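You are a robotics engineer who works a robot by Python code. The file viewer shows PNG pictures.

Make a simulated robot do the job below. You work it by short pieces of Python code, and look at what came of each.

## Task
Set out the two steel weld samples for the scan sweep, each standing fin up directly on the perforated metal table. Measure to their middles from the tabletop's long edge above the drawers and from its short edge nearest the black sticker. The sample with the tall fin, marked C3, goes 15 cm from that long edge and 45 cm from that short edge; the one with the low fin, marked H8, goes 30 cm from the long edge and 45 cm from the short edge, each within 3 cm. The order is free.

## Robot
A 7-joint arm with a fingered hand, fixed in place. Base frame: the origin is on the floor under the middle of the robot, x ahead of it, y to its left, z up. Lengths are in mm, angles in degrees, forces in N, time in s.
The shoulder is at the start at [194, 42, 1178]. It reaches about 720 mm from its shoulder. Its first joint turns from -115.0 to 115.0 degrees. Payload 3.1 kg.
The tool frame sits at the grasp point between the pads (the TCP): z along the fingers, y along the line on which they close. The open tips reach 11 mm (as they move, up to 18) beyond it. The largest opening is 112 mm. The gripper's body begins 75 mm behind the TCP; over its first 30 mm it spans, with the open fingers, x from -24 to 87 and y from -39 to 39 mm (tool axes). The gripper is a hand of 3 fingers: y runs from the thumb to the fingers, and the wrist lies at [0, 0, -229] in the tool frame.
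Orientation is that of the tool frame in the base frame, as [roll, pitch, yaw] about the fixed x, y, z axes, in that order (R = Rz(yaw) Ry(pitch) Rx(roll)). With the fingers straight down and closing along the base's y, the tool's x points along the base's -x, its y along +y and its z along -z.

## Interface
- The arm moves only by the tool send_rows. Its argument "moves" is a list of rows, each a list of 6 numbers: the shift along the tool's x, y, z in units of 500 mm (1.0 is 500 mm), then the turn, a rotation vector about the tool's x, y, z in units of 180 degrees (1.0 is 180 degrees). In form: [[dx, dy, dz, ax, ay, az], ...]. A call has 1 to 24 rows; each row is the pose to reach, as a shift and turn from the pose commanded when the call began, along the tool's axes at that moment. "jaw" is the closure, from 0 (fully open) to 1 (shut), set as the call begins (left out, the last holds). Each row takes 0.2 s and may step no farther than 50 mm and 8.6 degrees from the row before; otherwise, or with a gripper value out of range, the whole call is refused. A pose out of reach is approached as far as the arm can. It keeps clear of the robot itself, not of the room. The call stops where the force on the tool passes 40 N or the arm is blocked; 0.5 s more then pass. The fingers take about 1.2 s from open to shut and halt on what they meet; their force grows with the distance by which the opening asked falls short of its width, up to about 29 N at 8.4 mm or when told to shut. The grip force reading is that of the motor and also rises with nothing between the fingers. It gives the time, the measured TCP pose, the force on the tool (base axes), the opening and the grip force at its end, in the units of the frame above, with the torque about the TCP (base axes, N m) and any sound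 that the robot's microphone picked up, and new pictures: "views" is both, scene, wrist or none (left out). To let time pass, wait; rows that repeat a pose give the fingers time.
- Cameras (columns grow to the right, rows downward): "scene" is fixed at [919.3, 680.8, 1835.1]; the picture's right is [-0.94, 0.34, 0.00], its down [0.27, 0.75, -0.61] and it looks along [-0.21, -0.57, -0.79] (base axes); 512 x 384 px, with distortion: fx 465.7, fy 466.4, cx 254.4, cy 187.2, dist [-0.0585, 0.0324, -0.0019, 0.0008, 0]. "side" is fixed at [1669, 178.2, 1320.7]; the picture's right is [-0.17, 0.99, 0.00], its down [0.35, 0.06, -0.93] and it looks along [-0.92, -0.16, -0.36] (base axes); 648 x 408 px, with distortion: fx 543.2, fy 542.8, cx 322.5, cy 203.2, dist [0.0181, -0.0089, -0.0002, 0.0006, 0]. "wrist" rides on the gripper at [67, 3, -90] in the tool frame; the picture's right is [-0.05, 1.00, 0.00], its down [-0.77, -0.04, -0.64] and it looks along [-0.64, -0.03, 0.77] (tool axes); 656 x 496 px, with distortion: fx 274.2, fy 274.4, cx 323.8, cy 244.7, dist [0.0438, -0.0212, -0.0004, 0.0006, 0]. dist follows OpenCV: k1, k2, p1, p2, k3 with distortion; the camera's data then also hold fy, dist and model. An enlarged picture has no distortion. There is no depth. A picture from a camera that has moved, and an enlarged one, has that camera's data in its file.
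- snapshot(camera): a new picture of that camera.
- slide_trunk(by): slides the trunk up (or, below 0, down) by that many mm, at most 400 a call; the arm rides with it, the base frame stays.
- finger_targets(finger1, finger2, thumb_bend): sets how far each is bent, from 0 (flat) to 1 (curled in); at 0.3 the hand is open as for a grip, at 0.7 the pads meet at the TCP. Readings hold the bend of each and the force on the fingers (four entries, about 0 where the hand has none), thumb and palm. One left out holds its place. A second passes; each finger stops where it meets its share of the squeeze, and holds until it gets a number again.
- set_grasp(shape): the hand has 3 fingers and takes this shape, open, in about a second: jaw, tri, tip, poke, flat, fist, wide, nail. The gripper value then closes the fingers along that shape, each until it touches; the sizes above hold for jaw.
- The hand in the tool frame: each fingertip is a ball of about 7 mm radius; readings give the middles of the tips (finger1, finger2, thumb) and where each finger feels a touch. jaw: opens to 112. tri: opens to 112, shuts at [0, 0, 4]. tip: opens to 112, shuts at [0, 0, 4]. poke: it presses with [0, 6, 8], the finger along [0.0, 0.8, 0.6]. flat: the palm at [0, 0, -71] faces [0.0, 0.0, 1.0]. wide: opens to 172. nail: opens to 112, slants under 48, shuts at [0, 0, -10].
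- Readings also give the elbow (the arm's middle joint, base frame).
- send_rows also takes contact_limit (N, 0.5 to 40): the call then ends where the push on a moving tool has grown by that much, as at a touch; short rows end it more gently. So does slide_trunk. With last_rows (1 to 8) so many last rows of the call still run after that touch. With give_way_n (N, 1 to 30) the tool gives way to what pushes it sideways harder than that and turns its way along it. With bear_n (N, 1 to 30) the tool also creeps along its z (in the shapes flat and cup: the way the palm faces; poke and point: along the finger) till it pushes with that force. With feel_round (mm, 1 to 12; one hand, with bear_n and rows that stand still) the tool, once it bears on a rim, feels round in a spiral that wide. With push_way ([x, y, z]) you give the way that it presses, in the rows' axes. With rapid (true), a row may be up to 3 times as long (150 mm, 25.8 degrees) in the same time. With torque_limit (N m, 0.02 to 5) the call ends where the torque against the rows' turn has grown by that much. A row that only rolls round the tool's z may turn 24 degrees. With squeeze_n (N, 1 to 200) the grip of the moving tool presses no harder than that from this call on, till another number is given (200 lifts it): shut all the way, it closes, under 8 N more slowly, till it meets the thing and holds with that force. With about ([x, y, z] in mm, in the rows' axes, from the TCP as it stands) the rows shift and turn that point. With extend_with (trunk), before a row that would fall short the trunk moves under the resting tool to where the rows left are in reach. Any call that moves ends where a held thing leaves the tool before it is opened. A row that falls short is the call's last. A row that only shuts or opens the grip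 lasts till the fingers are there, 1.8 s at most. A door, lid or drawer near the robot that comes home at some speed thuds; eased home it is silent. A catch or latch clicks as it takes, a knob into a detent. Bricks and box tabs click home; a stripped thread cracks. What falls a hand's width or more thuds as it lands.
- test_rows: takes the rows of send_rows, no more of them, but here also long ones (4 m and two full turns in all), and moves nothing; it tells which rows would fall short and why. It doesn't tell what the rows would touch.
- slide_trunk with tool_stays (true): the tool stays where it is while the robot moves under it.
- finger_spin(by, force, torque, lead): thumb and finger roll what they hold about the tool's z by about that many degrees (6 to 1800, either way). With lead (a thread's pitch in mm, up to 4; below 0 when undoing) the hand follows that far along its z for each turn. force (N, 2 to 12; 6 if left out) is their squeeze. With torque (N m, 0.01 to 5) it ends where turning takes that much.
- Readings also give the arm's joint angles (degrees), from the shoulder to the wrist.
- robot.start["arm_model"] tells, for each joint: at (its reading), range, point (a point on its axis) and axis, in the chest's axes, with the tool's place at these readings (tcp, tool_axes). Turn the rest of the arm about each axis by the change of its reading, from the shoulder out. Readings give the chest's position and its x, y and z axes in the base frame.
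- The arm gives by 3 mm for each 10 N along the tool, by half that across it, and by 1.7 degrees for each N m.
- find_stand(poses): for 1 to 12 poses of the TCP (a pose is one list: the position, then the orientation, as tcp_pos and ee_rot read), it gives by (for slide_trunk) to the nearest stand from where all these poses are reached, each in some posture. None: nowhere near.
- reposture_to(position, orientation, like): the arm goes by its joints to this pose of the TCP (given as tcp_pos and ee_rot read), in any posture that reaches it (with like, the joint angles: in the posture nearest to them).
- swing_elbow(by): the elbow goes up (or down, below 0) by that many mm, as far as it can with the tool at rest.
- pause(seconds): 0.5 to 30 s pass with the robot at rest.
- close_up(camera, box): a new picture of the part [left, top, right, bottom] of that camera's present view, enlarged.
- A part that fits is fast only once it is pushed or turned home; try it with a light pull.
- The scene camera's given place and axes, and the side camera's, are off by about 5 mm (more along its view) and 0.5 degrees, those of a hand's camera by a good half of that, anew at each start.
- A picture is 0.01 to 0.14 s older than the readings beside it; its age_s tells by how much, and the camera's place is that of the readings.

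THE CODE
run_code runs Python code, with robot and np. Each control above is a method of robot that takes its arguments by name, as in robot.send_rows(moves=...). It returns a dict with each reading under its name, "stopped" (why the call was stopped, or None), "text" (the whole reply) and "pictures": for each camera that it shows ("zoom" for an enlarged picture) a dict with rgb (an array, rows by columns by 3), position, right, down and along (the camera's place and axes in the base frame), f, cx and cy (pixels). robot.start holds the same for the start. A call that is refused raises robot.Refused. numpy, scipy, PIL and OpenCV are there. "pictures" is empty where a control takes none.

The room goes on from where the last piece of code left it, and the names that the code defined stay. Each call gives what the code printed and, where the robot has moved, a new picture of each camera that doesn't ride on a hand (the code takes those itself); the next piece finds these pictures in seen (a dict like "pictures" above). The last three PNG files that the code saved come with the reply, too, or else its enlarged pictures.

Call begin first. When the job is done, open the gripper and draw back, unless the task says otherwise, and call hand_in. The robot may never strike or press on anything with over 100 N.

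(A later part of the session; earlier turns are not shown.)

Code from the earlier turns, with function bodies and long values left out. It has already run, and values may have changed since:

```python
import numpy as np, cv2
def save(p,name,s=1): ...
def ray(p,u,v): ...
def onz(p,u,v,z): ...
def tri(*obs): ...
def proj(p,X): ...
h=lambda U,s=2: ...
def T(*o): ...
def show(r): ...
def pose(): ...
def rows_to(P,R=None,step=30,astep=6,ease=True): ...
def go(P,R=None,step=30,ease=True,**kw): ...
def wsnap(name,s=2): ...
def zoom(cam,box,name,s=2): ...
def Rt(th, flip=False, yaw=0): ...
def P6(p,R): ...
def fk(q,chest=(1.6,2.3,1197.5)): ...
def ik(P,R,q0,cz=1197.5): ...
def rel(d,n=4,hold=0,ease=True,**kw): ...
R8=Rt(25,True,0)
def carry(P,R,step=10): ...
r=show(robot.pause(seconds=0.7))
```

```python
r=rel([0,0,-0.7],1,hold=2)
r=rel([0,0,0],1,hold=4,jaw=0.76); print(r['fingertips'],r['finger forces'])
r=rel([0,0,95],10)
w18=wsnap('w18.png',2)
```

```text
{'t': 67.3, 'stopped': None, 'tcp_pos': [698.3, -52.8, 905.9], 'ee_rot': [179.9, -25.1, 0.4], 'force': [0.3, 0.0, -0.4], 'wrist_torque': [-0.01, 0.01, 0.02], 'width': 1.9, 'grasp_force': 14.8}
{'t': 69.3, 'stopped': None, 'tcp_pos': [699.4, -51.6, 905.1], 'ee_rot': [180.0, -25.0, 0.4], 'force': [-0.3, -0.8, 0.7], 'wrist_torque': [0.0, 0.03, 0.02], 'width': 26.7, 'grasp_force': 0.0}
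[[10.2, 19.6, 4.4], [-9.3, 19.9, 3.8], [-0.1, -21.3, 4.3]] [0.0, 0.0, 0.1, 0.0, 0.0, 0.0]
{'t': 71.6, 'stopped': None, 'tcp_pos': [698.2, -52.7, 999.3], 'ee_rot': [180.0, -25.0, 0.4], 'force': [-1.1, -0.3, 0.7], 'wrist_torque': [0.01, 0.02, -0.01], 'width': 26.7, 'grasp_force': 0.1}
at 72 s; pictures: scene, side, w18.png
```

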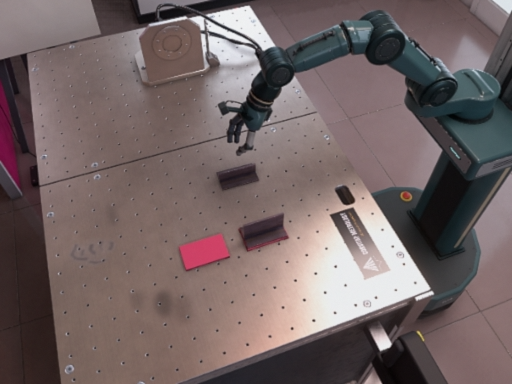

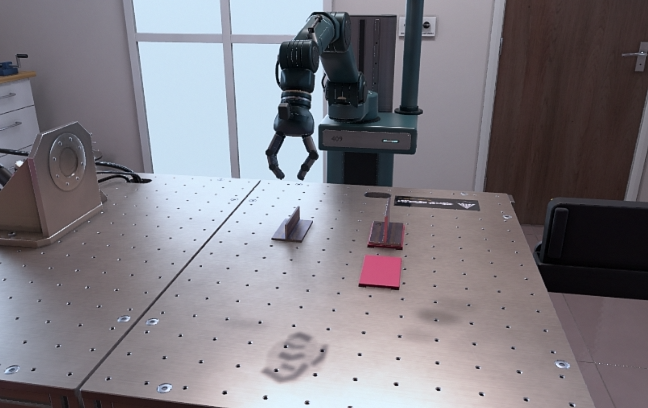

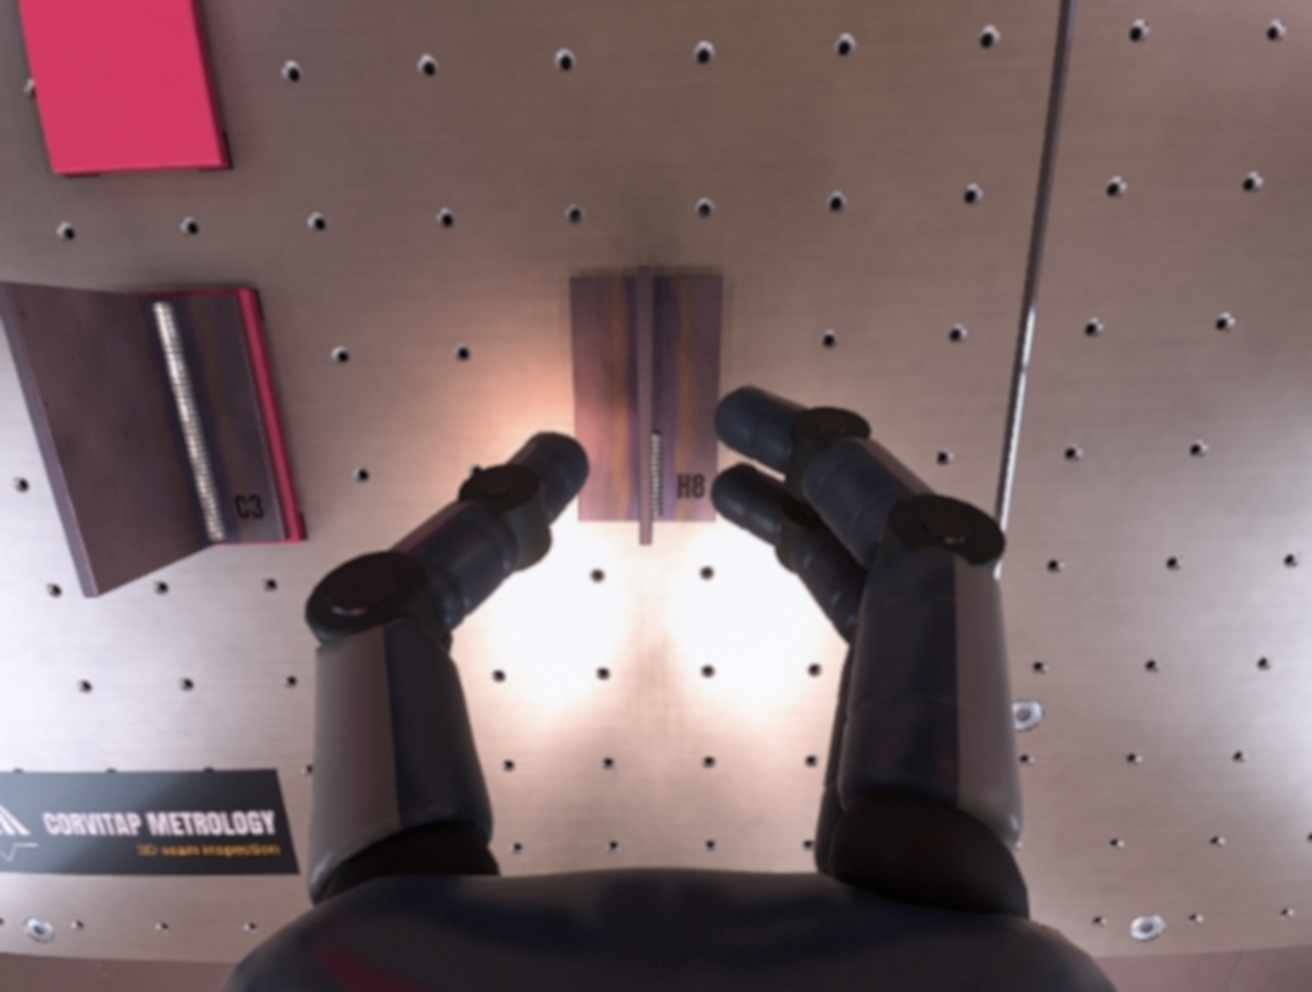

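```python
B=np.array([onz(w18,h(U),h(V),885) for U,V in[(570,277),(723,275),(715,521),(580,521)]]); print(B,B.mean(0))
R3=Rt(20,True,0)
r=carry([697,136,985],R3,step=20)
w19=wsnap('w19.png',2)
```

```text
[[748.3 -21.7 885. ]
 [746.7 -79.9 885. ]
 [649.  -76.4 885. ]
 [650.8 -18.8 885. ]] [698.7 -49.2 885. ]
{'t': 74.9, 'stopped': None, 'tcp_pos': [698.3, 137.7, 984.8], 'ee_rot': [179.9, -20.0, -0.1], 'force': [0.4, 0.4, -0.5], 'wrist_torque': [0.01, -0.01, -0.03], 'width': 26.7, 'grasp_force': 0.1}
[-12.5, -1.5, 51.1, 46.8, -5.4, 62.6, 105.8] [[10.2, 19.6, 4.4], [-9.3, 19.9, 3.8], [-0.1, -21.3, 4.3]] [0.1, 0.1, 0.1, 0.0, 0.0, 0.0]
at 75 s; pictures: scene, side, w19.png
```

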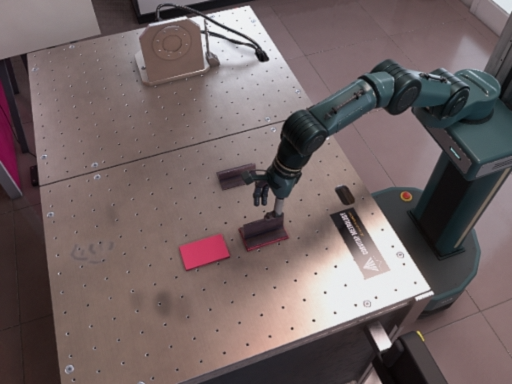

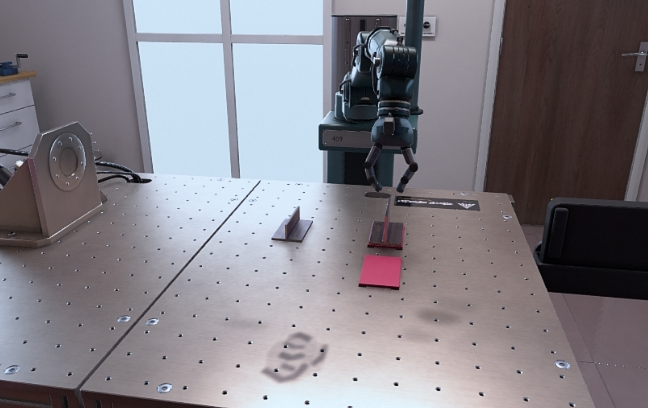

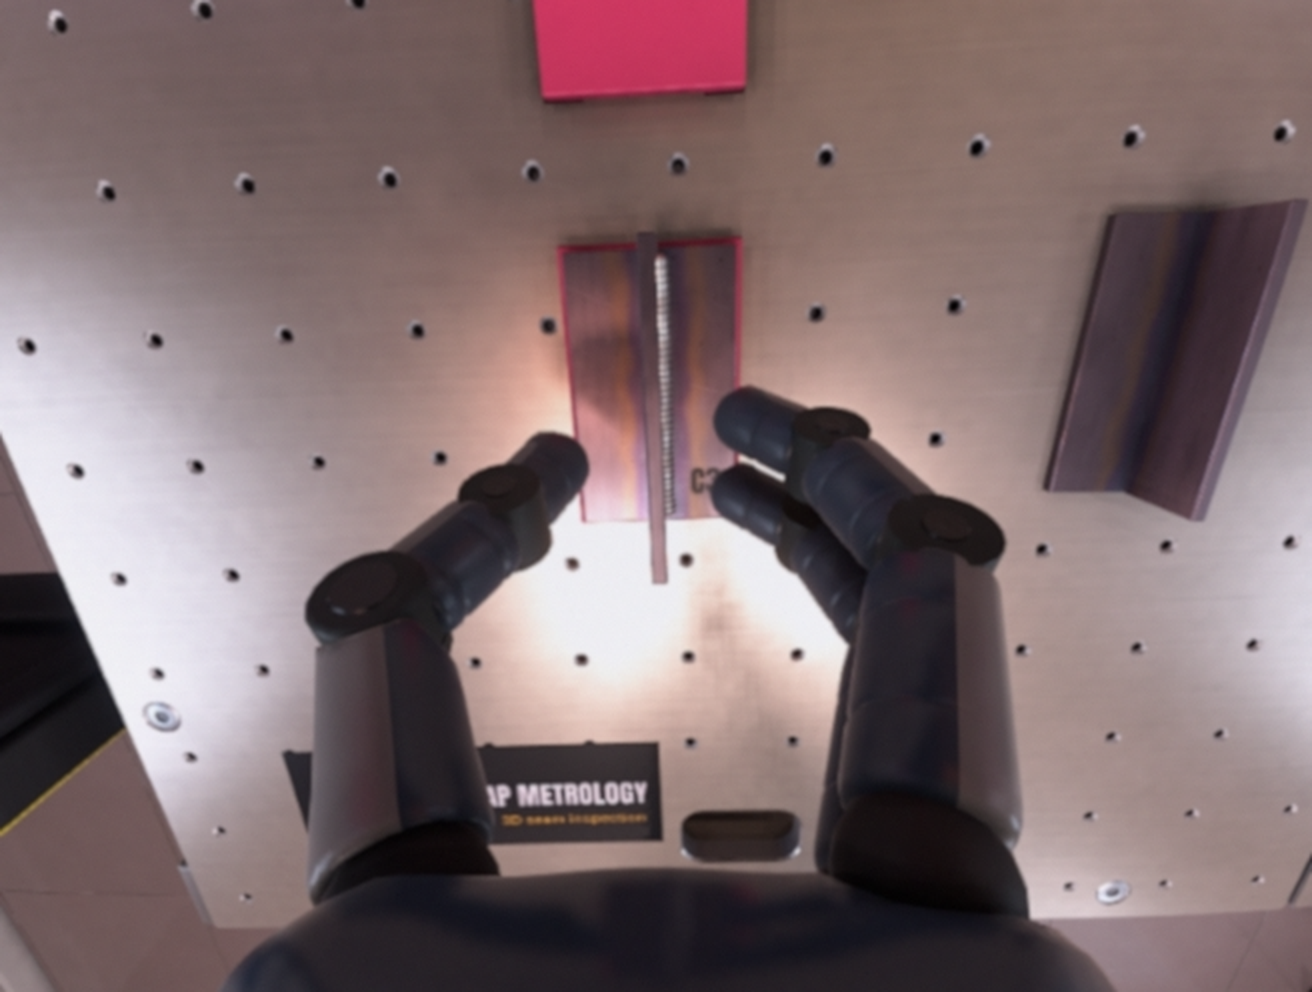

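```python
F=np.array([onz(w19,h(U),h(V),948) for U,V in[(646,233),(660,583)]]); print(F,F.mean(0))
B=np.array([onz(w19,h(U),h(V),893) for U,V in[(565,253),(736,245),(586,520)]]); print(B)
yaw=np.degrees(np.arctan2(*(F[0]-F[1])[[1,0]])); print(yaw)
c=F.mean(0); R3=Rt(20,True,yaw)
r=go([c[0]-0.5,c[1]-0.5,965],R3,step=8,jaw=0.8)
r=go([c[0]-0.5,c[1]-0.5,927],R3,step=4,ease=False,contact_limit=3)
w20=wsnap('w20.png',1.5)
assert not r['stopped']
r=rel([0,0,0],1,hold=7,jaw=1.0,squeeze_n=16); print(r['text'])
w21=wsnap('w21.png',1.5)
```

```text
[[744.5 135.9 948. ]
 [650.3 136.2 948. ]] [697.4 136.  948. ]
[[745.  163.9 893. ]
 [744.7 107.2 893. ]
 [648.7 165.2 893. ]]
-0.17620959507607628
{'t': 76.1, 'stopped': None, 'tcp_pos': [695.4, 134.7, 965.7], 'ee_rot': [179.9, -20.0, -0.1], 'force': [0.2, 0.2, -1.2], 'wrist_torque': [-0.01, -0.01, -0.02], 'width': 21.8, 'grasp_force': 0.0}
{'t': 78.6, 'stopped': None, 'tcp_pos': [697.8, 137.7, 926.4], 'ee_rot': [179.9, -20.0, -0.1], 'force': [0.7, -0.5, -0.1], 'wrist_torque': [0.0, 0.0, 0.01], 'width': 21.9, 'grasp_force': 0.1}
{'t': 81.0, 'stopped': None, 'tcp_pos': [698.4, 135.5, 926.1], 'ee_rot': [179.9, -19.9, -0.1], 'force': [-0.1, -0.9, 0.1], 'wrist_torque': [-0.05, -0.04, -0.01], 'width': 1.0, 'grasp_force': 16.9}
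t: 81.0
tcp_pos: [698.4, 135.5, 926.1]
ee_rot: [179.9, -19.9, -0.1]
force: [-0.1, -0.9, 0.1]
mean force: [0.14, -0.22, 0.1]
wrist_torque: [-0.05, -0.04, -0.01]
width: 1.0
grasp_force: 16.9
shape: jaw
bend: [0.7, 0.7, 0.69]
finger forces: [6.9, 7.9, 0.0, 0.0, 14.2, 0.1]
fingertips: [[9.6, 5.9, 4.4], [-10.4, 5.9, 4.0], [0.2, -9.2, 3.5]]
touch: [[10.0, 2.0, 4.6], [-9.7, 2.4, 4.0], [0.4, -3.0, 2.4]]
joint angles: [-12.6, -1.4, 53.2, 57.6, -6.3, 49.8, 107.3]
elbow: [399.7, 81.0, 1191.9]
joints allow a turn about the tool's z of: [70.0, -280.0]
trunk travel left (down, up): [-655.0, 335.0]
chest position: [2.7, 1.7, 1079.7]
chest axes: [[1.0, 0.0, -0.0025], [0.0, 1.0, -0.0018], [0.0025, 0.0018, 1.0]]
at 81 s; pictures: scene, side, w20.png, w21.png
```

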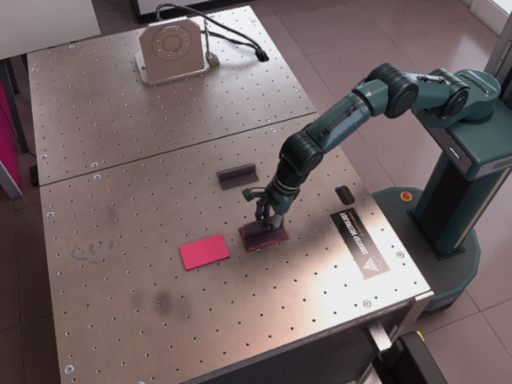

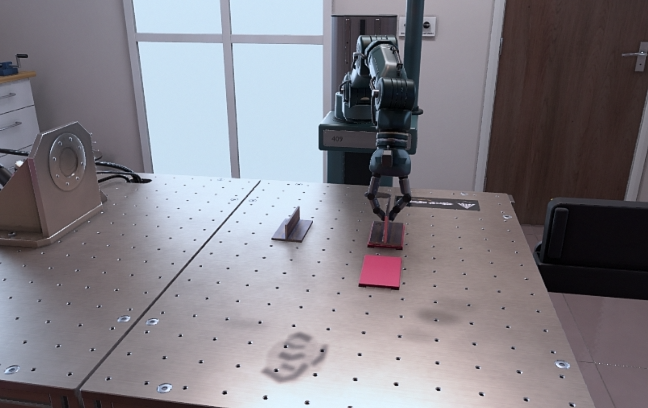

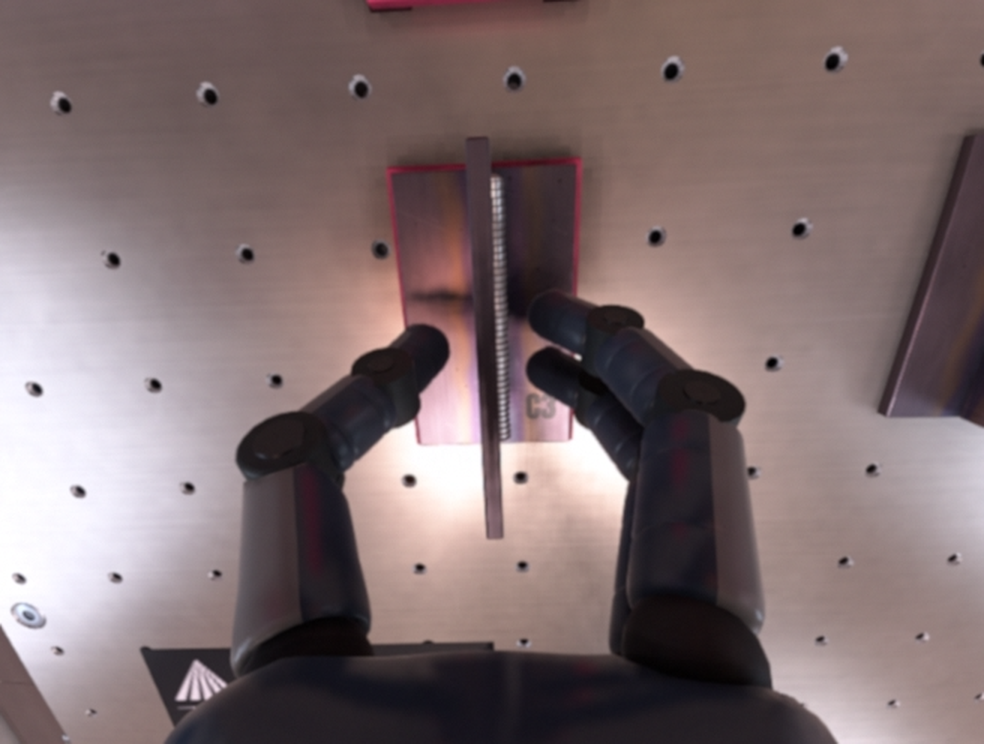

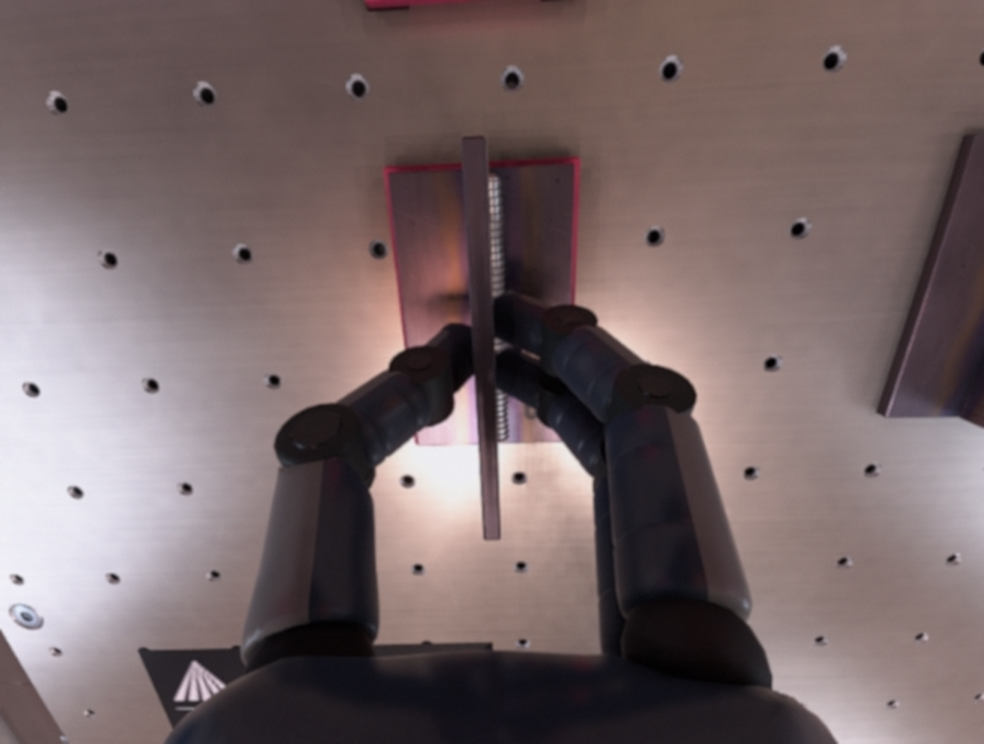

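```python
r=rel([0,0,11],8,hold=4); print(r['fingertips'],r['finger forces'])
r=show(robot.pause(seconds=2)); print(r['text'])
w22=wsnap('w22.png',1.5)
zs=zoom('side',[335,175,445,262],'a.png',1.5)
```

```text
{'t': 83.5, 'stopped': None, 'tcp_pos': [697.7, 136.6, 937.4], 'ee_rot': [179.9, -19.9, -0.1], 'force': [-0.5, -0.4, -3.9], 'wrist_torque': [0.01, -0.01, 0.02], 'width': 1.0, 'grasp_force': 16.3}
[[9.6, 5.9, 4.4], [-10.4, 5.9, 4.0], [0.2, -9.2, 3.5]] [7.1, 7.3, 0.0, 0.1, 14.3, 0.0]
{'t': 85.5, 'stopped': None, 'tcp_pos': [697.7, 136.6, 937.4], 'ee_rot': [179.9, -19.9, -0.1], 'force': [0.4, -0.3, -3.8], 'wrist_torque': [-0.03, 0.01, 0.01], 'width': 1.0, 'grasp_force': 16.4}
t: 85.5
tcp_pos: [697.7, 136.6, 937.4]
ee_rot: [179.9, -19.9, -0.1]
force: [0.4, -0.3, -3.8]
mean force: [0.06, -0.05, -4.36]
wrist_torque: [-0.03, 0.01, 0.01]
width: 1.0
grasp_force: 16.4
shape: jaw
bend: [0.7, 0.7, 0.69]
finger forces: [7.1, 7.4, 0.0, 0.1, 14.3, 0.1]
fingertips: [[9.6, 5.9, 4.4], [-10.4, 5.9, 4.0], [0.2, -9.2, 3.5]]
touch: [[10.0, 1.8, 4.1], [-9.2, 2.5, 4.2], [0.0, -2.8, 3.1]]
joint angles: [-12.6, -1.4, 52.6, 56.1, -6.0, 52.0, 107.0]
elbow: [397.6, 80.5, 1192.4]
trunk travel left (down, up): [-655.0, 335.0]
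chest position: [2.7, 2.4, 1077.6]
chest axes: [[1.0, 0.0, -0.0029], [0.0, 1.0, -0.0019], [0.0029, 0.0019, 1.0]]
at 86 s; pictures: scene, side, w22.png, a.png
```

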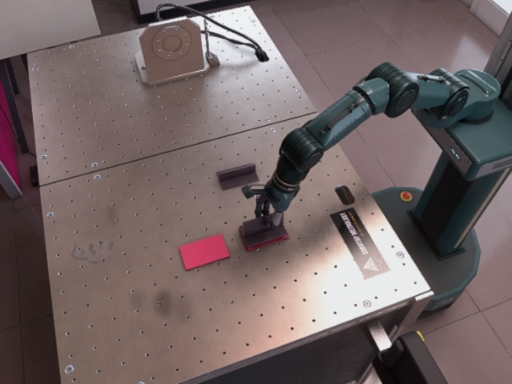

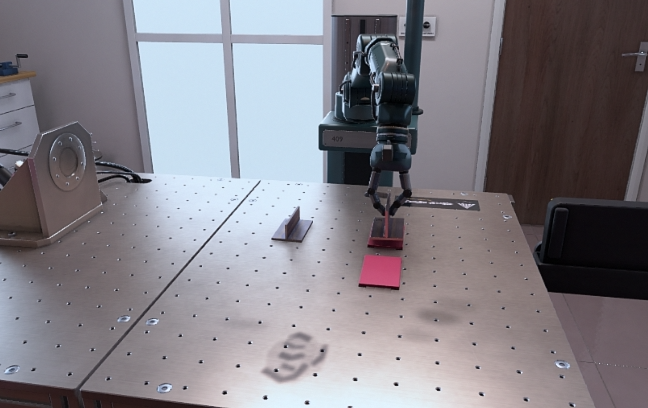

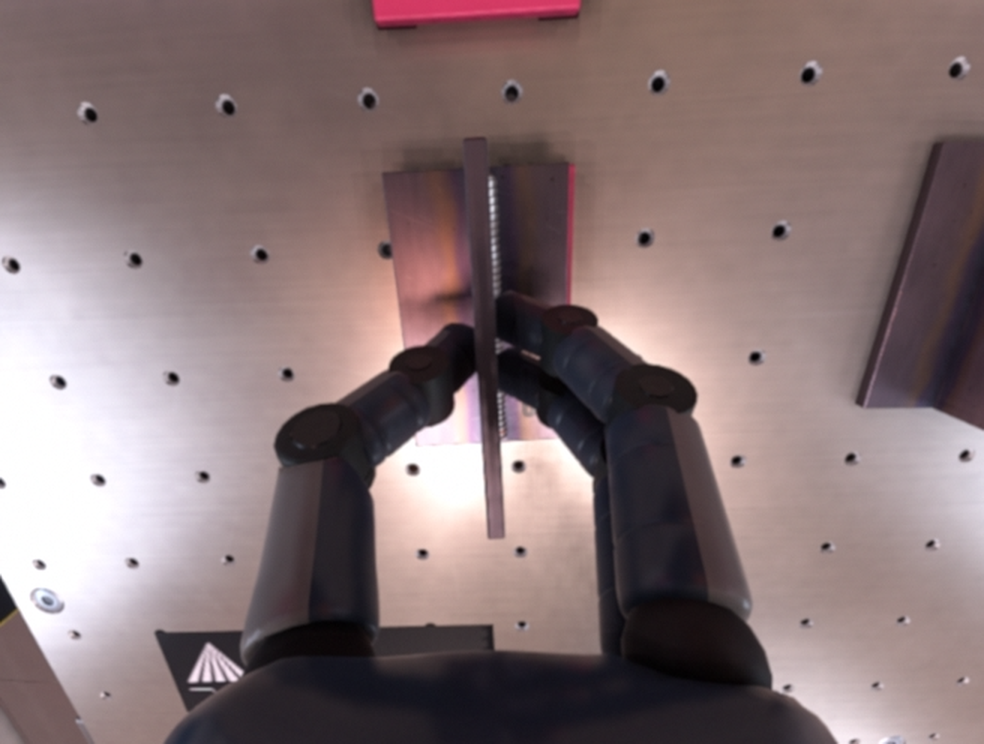

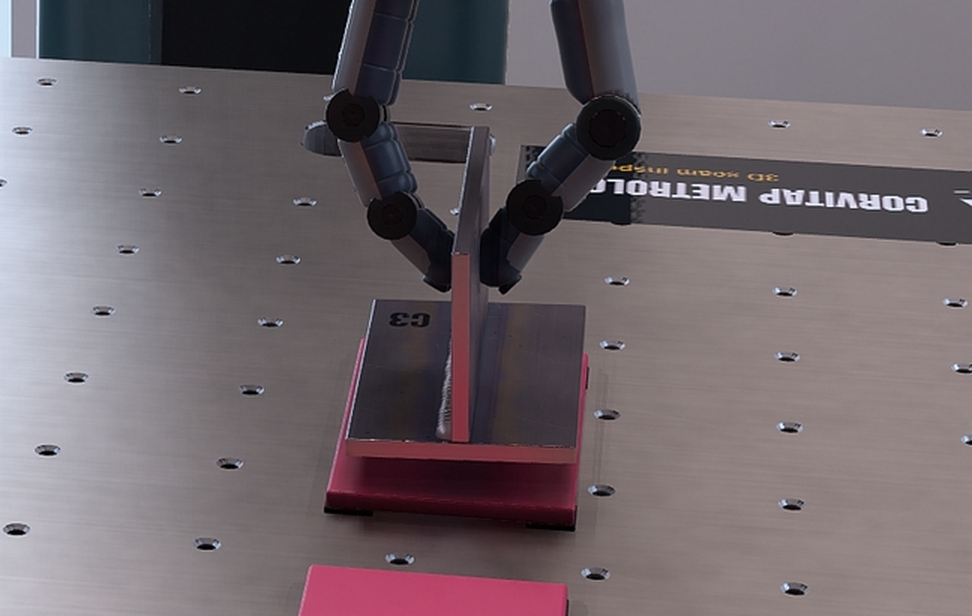

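```python
R3=Rt(20,True,0)
r=carry([565,95,937],R3)
r=carry([550,-51,929],R3)
w23=wsnap('w23.png',1.5)
```

```text
{'t': 90.0, 'stopped': None, 'tcp_pos': [565.1, 96.2, 937.9], 'ee_rot': [179.9, -20.0, -0.2], 'force': [-0.5, 0.8, -3.0], 'wrist_torque': [-0.03, 0.0, -0.02], 'width': 1.1, 'grasp_force': 16.0}
[-9.0, -5.0, 19.5, 115.1, -10.9, 26.3, 113.1] [[9.6, 5.9, 4.4], [-10.4, 5.9, 4.0], [0.2, -9.2, 3.5]] [7.1, 7.3, 0.0, 0.1, 14.2, 0.0]
{'t': 95.7, 'stopped': None, 'tcp_pos': [549.8, -52.1, 926.6], 'ee_rot': [-179.5, -20.0, -0.1], 'force': [-0.5, 0.1, -5.2], 'wrist_torque': [-0.01, 0.01, 0.0], 'width': 0.5, 'grasp_force': 16.0}
[14.1, -10.0, 17.3, 122.0, 5.0, 20.7, 81.6] [[9.6, 5.9, 4.4], [-10.4, 5.9, 4.0], [0.2, -9.2, 3.5]] [6.8, 6.9, 0.0, 0.0, 13.5, 0.0]
at 96 s; pictures: scene, side, w23.png
```

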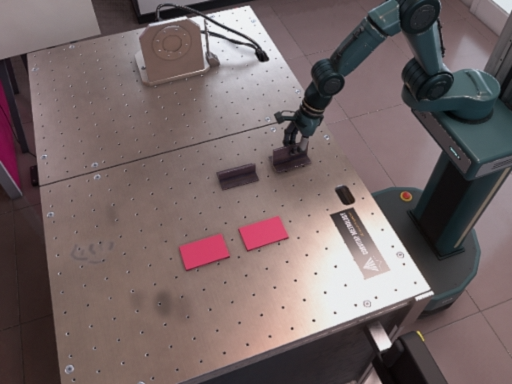

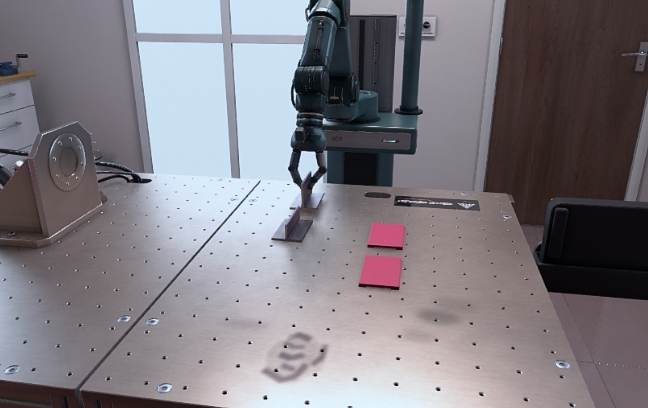

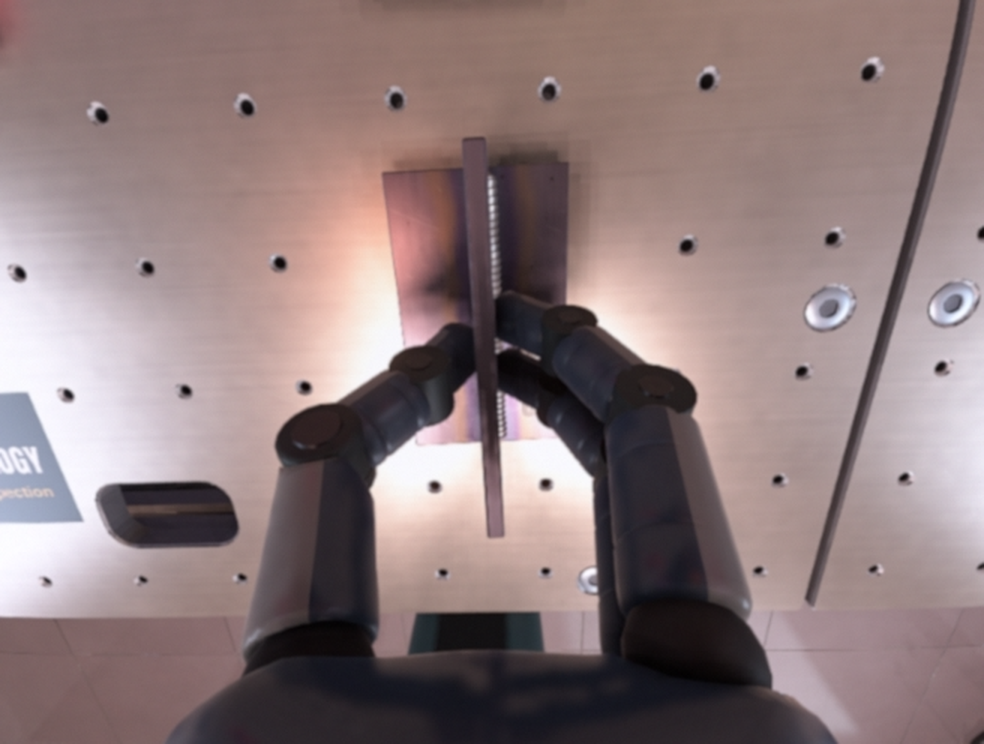

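```python
r=go([550,-51.5,912],R3,step=1,ease=False,contact_limit=5.5)
r=show(robot.pause(seconds=0.7)); print(r['text'])
zs=zoom('side',[255,160,365,250],'a.png',1.5)
```

```text
{'t': 98.3, 'stopped': "stopped in row 11: the force on the tool changed by as much as was asked; the commanded pose now lies on the row's line, as far along as the tool got", 'tcp_pos': [549.7, -51.6, 919.5], 'ee_rot': [-179.6, -20.0, -0.2], 'force': [-0.1, 0.9, -2.6], 'wrist_torque': [-0.03, 0.05, 0.0], 'width': 1.1, 'grasp_force': 15.7}
{'t': 99.0, 'stopped': None, 'tcp_pos': [549.7, -51.6, 919.5], 'ee_rot': [-179.6, -20.0, -0.2], 'force': [0.0, 0.6, -2.5], 'wrist_torque': [0.02, 0.0, -0.05], 'width': 1.1, 'grasp_force': 15.6}
t: 99.0
tcp_pos: [549.7, -51.6, 919.5]
ee_rot: [-179.6, -20.0, -0.2]
force: [0.0, 0.6, -2.5]
mean force: [0.14, -0.14, -2.45]
wrist_torque: [0.02, 0.0, -0.05]
width: 1.1
grasp_force: 15.6
shape: jaw
bend: [0.71, 0.7, 0.69]
finger forces: [7.6, 7.1, 0.1, 0.0, 14.8, 0.1]
fingertips: [[9.6, 5.9, 4.4], [-10.4, 5.9, 4.0], [0.2, -9.2, 3.5]]
touch: [[9.7, 1.4, 3.7], [-9.8, 2.3, 4.0], [0.3, -3.2, 2.5]]
joint angles: [14.1, -10.0, 18.3, 122.5, 5.3, 19.2, 81.4]
elbow: [300.7, -42.2, 1289.9]
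trunk travel left (down, up): [-655.0, 335.0]
chest position: [1.5, 1.4, 1077.8]
chest axes: [[1.0, 0.0, -0.002], [0.0, 1.0, -0.0007], [0.002, 0.0007, 1.0]]
at 99 s; pictures: scene, side, a.png
```

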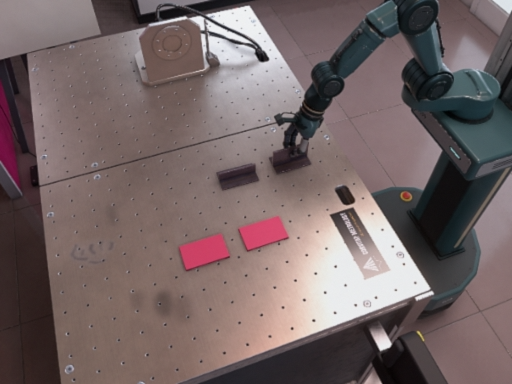

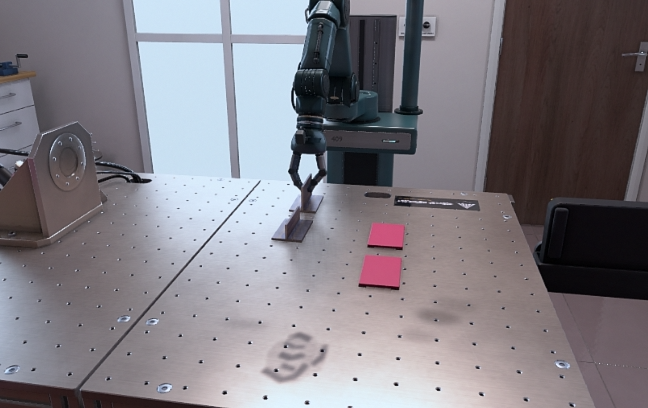

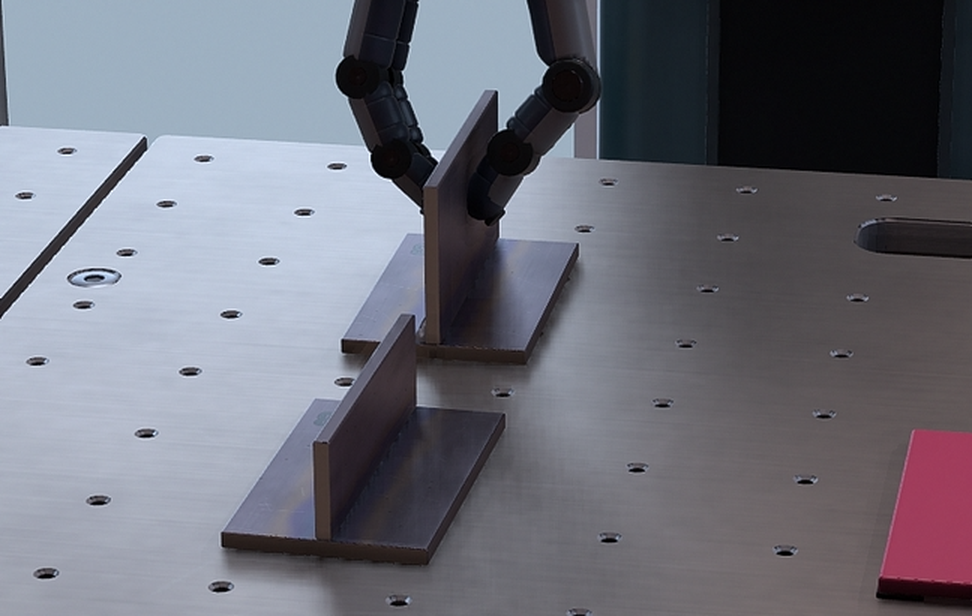

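```python
r=rel([0,0,-1.3],2,hold=3)
r=rel([0,0,0],1,hold=4,jaw=0.74); print(r['fingertips'],r['finger forces'])
r=rel([20,0,110],12); print(r['joint angles'])
r=rel([30,0,30],6,hold=2,jaw=0.0)
w24=wsnap('w24.png',2)
```

```text
{'t': 100.1, 'stopped': None, 'tcp_pos': [549.7, -51.6, 919.4], 'ee_rot': [-179.6, -20.0, -0.3], 'force': [0.5, 0.4, -2.0], 'wrist_torque': [-0.04, 0.04, 0.02], 'width': 1.1, 'grasp_force': 15.8}
{'t': 102.3, 'stopped': None, 'tcp_pos': [550.5, -52.0, 918.3], 'ee_rot': [179.8, -19.9, -0.1], 'force': [0.1, 0.2, 0.2], 'wrist_torque': [0.01, -0.04, 0.01], 'width': 28.0, 'grasp_force': 0.1}
[[10.5, 20.6, 4.2], [-10.0, 21.2, 4.9], [-0.8, -22.0, 4.0]] [0.0, 0.1, 0.1, 0.1, 0.1, 0.0]
{'t': 105.0, 'stopped': None, 'tcp_pos': [570.2, -53.7, 1028.9], 'ee_rot': [179.8, -19.9, -0.1], 'force': [0.0, 0.4, 1.1], 'wrist_torque': [-0.04, -0.01, 0.01], 'width': 28.0, 'grasp_force': 0.1}
[11.4, -6.5, 9.7, 103.7, 2.1, 46.8, 84.0]
{'t': 106.7, 'stopped': None, 'tcp_pos': [599.5, -51.9, 1057.7], 'ee_rot': [179.8, -19.9, -0.1], 'force': [-0.1, 0.2, 0.2], 'wrist_torque': [0.01, 0.01, 0.01], 'width': 111.7, 'grasp_force': 0.1}
at 107 s; pictures: scene, side, w24.png
```

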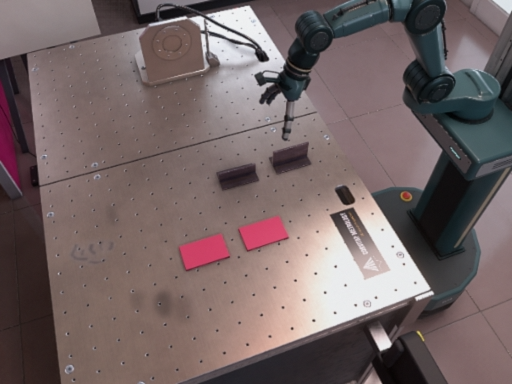

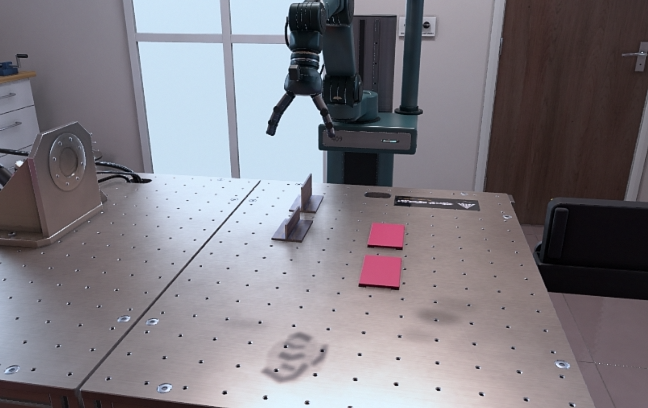

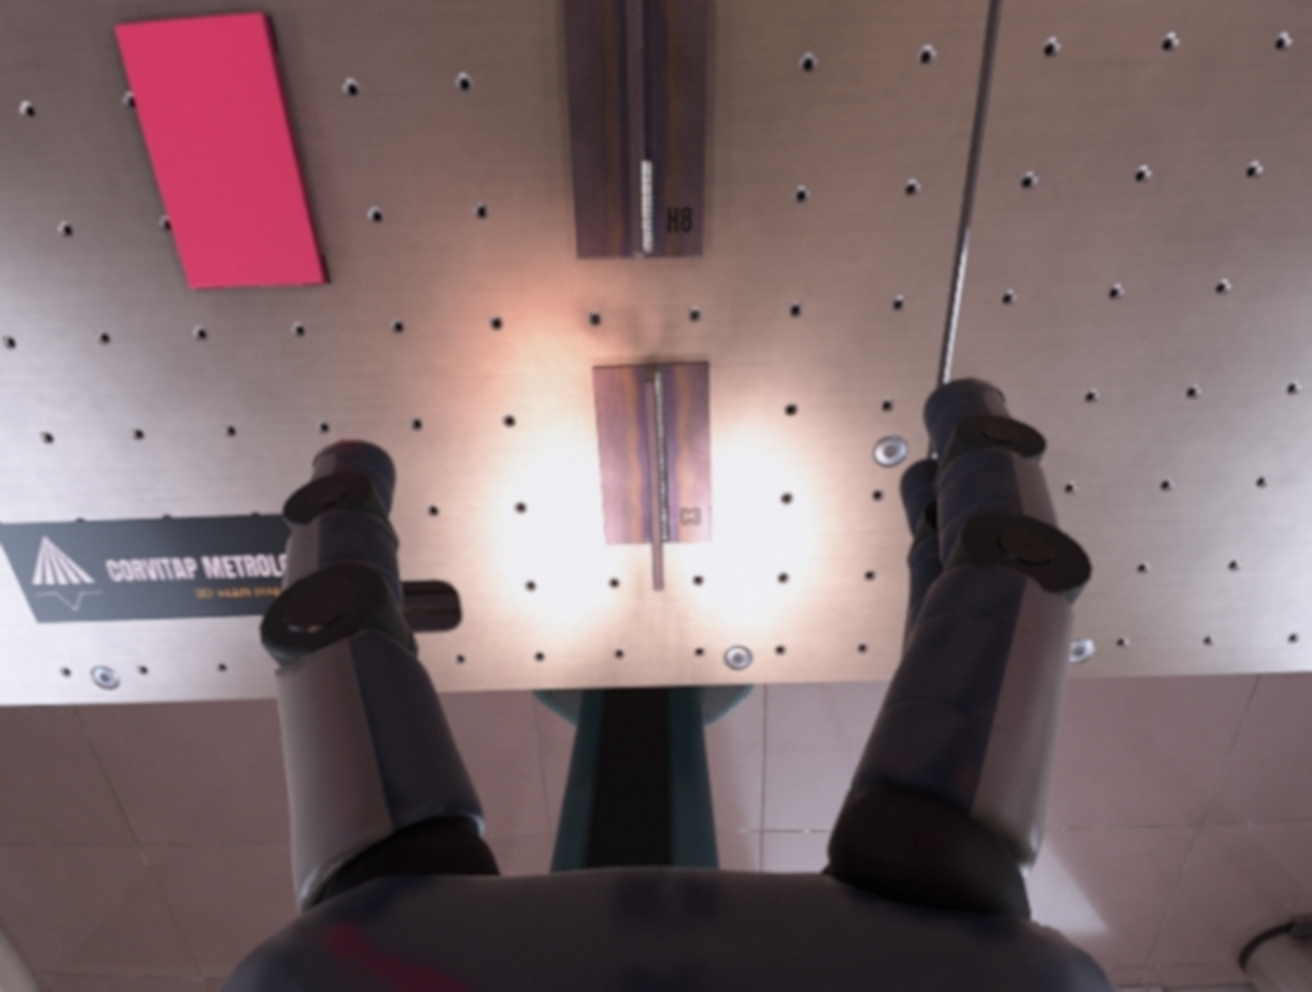

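```python
B=np.array([onz(w24,h(U),h(V),885) for U,V in[(593,367),(710,362),(710,542),(606,544)]]); print('C3 wrist',B.mean(0))
print('edge',onz(w24,h(640),h(688),880))
r=show(robot.slide_trunk(by=110))
r=go([500,0,1170],R3,step=20)
zf=zoom('scene',[200,95,445,305],'f.png',2)
zg=zoom('side',[255,160,420,300],'g.png',1.5)
for n,c in(('C3',(550,-50)),('H8',(700,-50))):
    print(n,[proj(zf,[c[0]+a,c[1]+b,885])*2 for a,b in((50,30),(-50,30),(-50,-30),(50,-30))])
```

```text
C3 wrist [549.4 -51.5 885. ]
edge [397.5 -36.  880. ]
{'t': 108.5, 'stopped': None, 'tcp_pos': [600.1, -52.1, 1168.1], 'ee_rot': [179.8, -19.8, -0.1], 'force': [-0.5, 0.0, -0.2], 'wrist_torque': [0.02, 0.02, 0.03], 'width': 111.8, 'grasp_force': 0.1}
{'t': 111.2, 'stopped': None, 'tcp_pos': [500.2, -0.4, 1168.6], 'ee_rot': [-179.9, -20.4, 0.3], 'force': [0.9, -0.1, -0.8], 'wrist_torque': [-0.01, 0.01, 0.01], 'width': 111.8, 'grasp_force': 0.0}
C3 [array([347.5, 294.7]), array([473.8, 258.8]), array([441.1, 201.7]), array([317.7, 235.7])]
H8 [array([149.8, 350.9]), array([282.7, 313.1]), array([254.5, 253.1]), array([124.8, 288.8])]
at 111 s; pictures: scene, side, f.png, g.png
```

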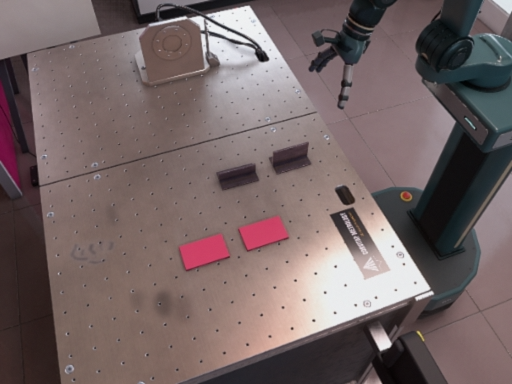

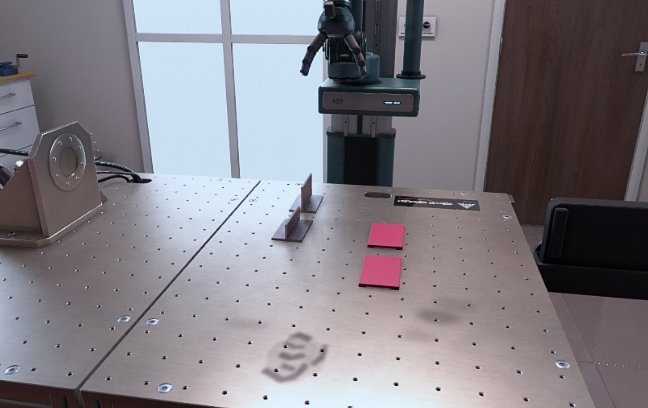

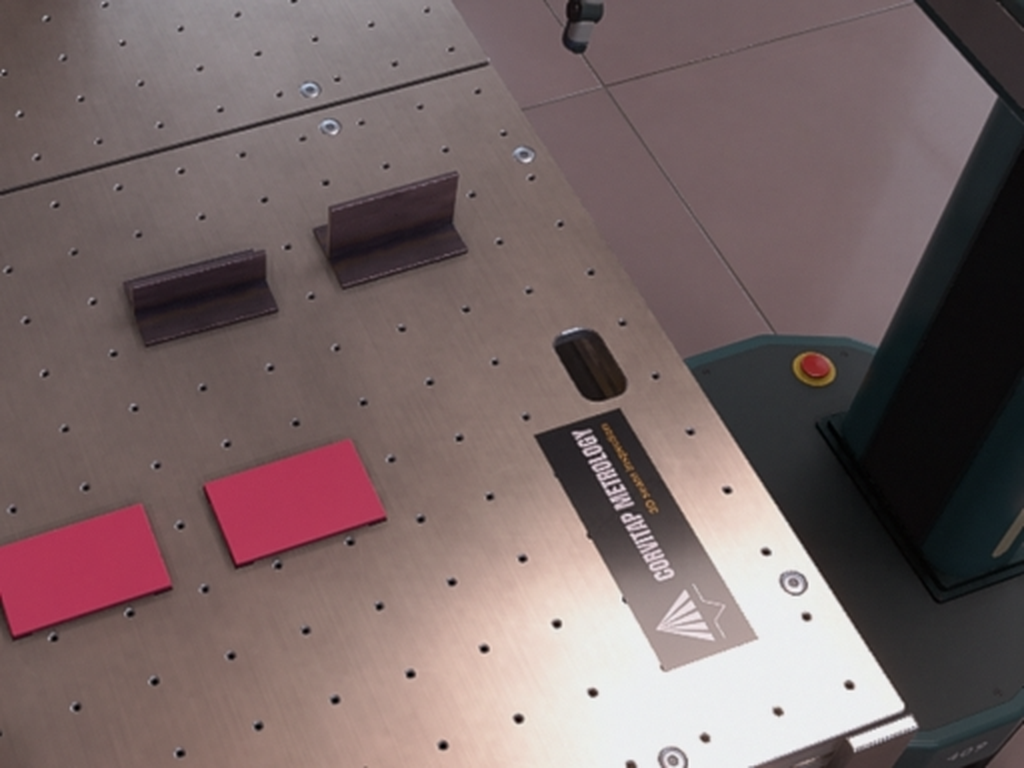

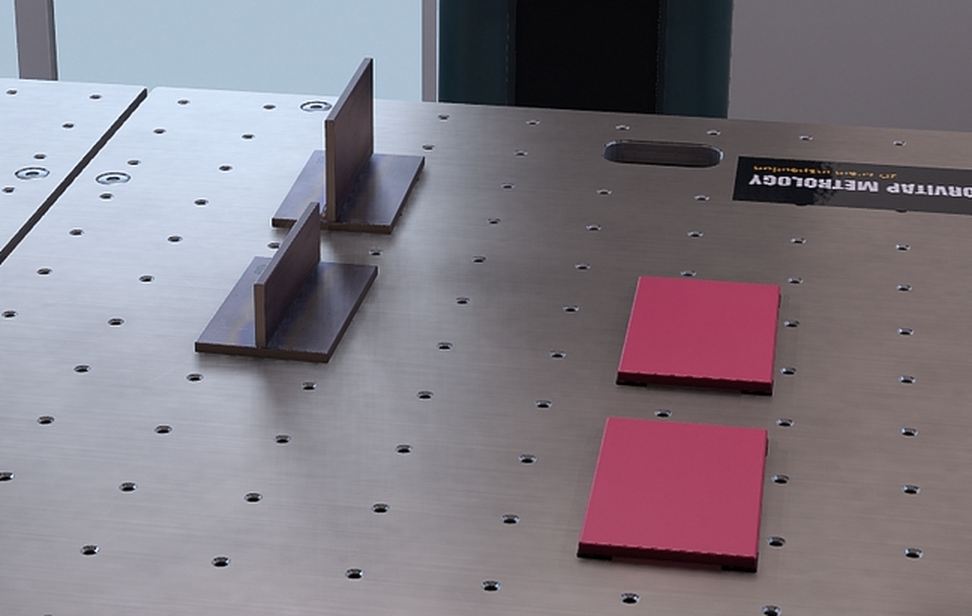

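```python
cor=onz(zf,h(906),h(710),880); print('corner',cor)
for n,a,b in(('C3',(314,229),(466,250)),('H8',(124,283),(277,307))):
    m=(onz(zf,h(a[0]),h(a[1]),885)+onz(zf,h(b[0]),h(b[1]),885))/2
    print(n,'from long edge',round(m[0]-cor[0]),'from short edge',round(cor[1]-m[1]))
```

```text
corner [398.2 394.5 880. ]
C3 from long edge 153 from short edge 454
H8 from long edge 303 from short edge 451
at 111 s; pictures: none, as the robot has not moved
```

Request:
hand_in()

```text
Handed in.
```

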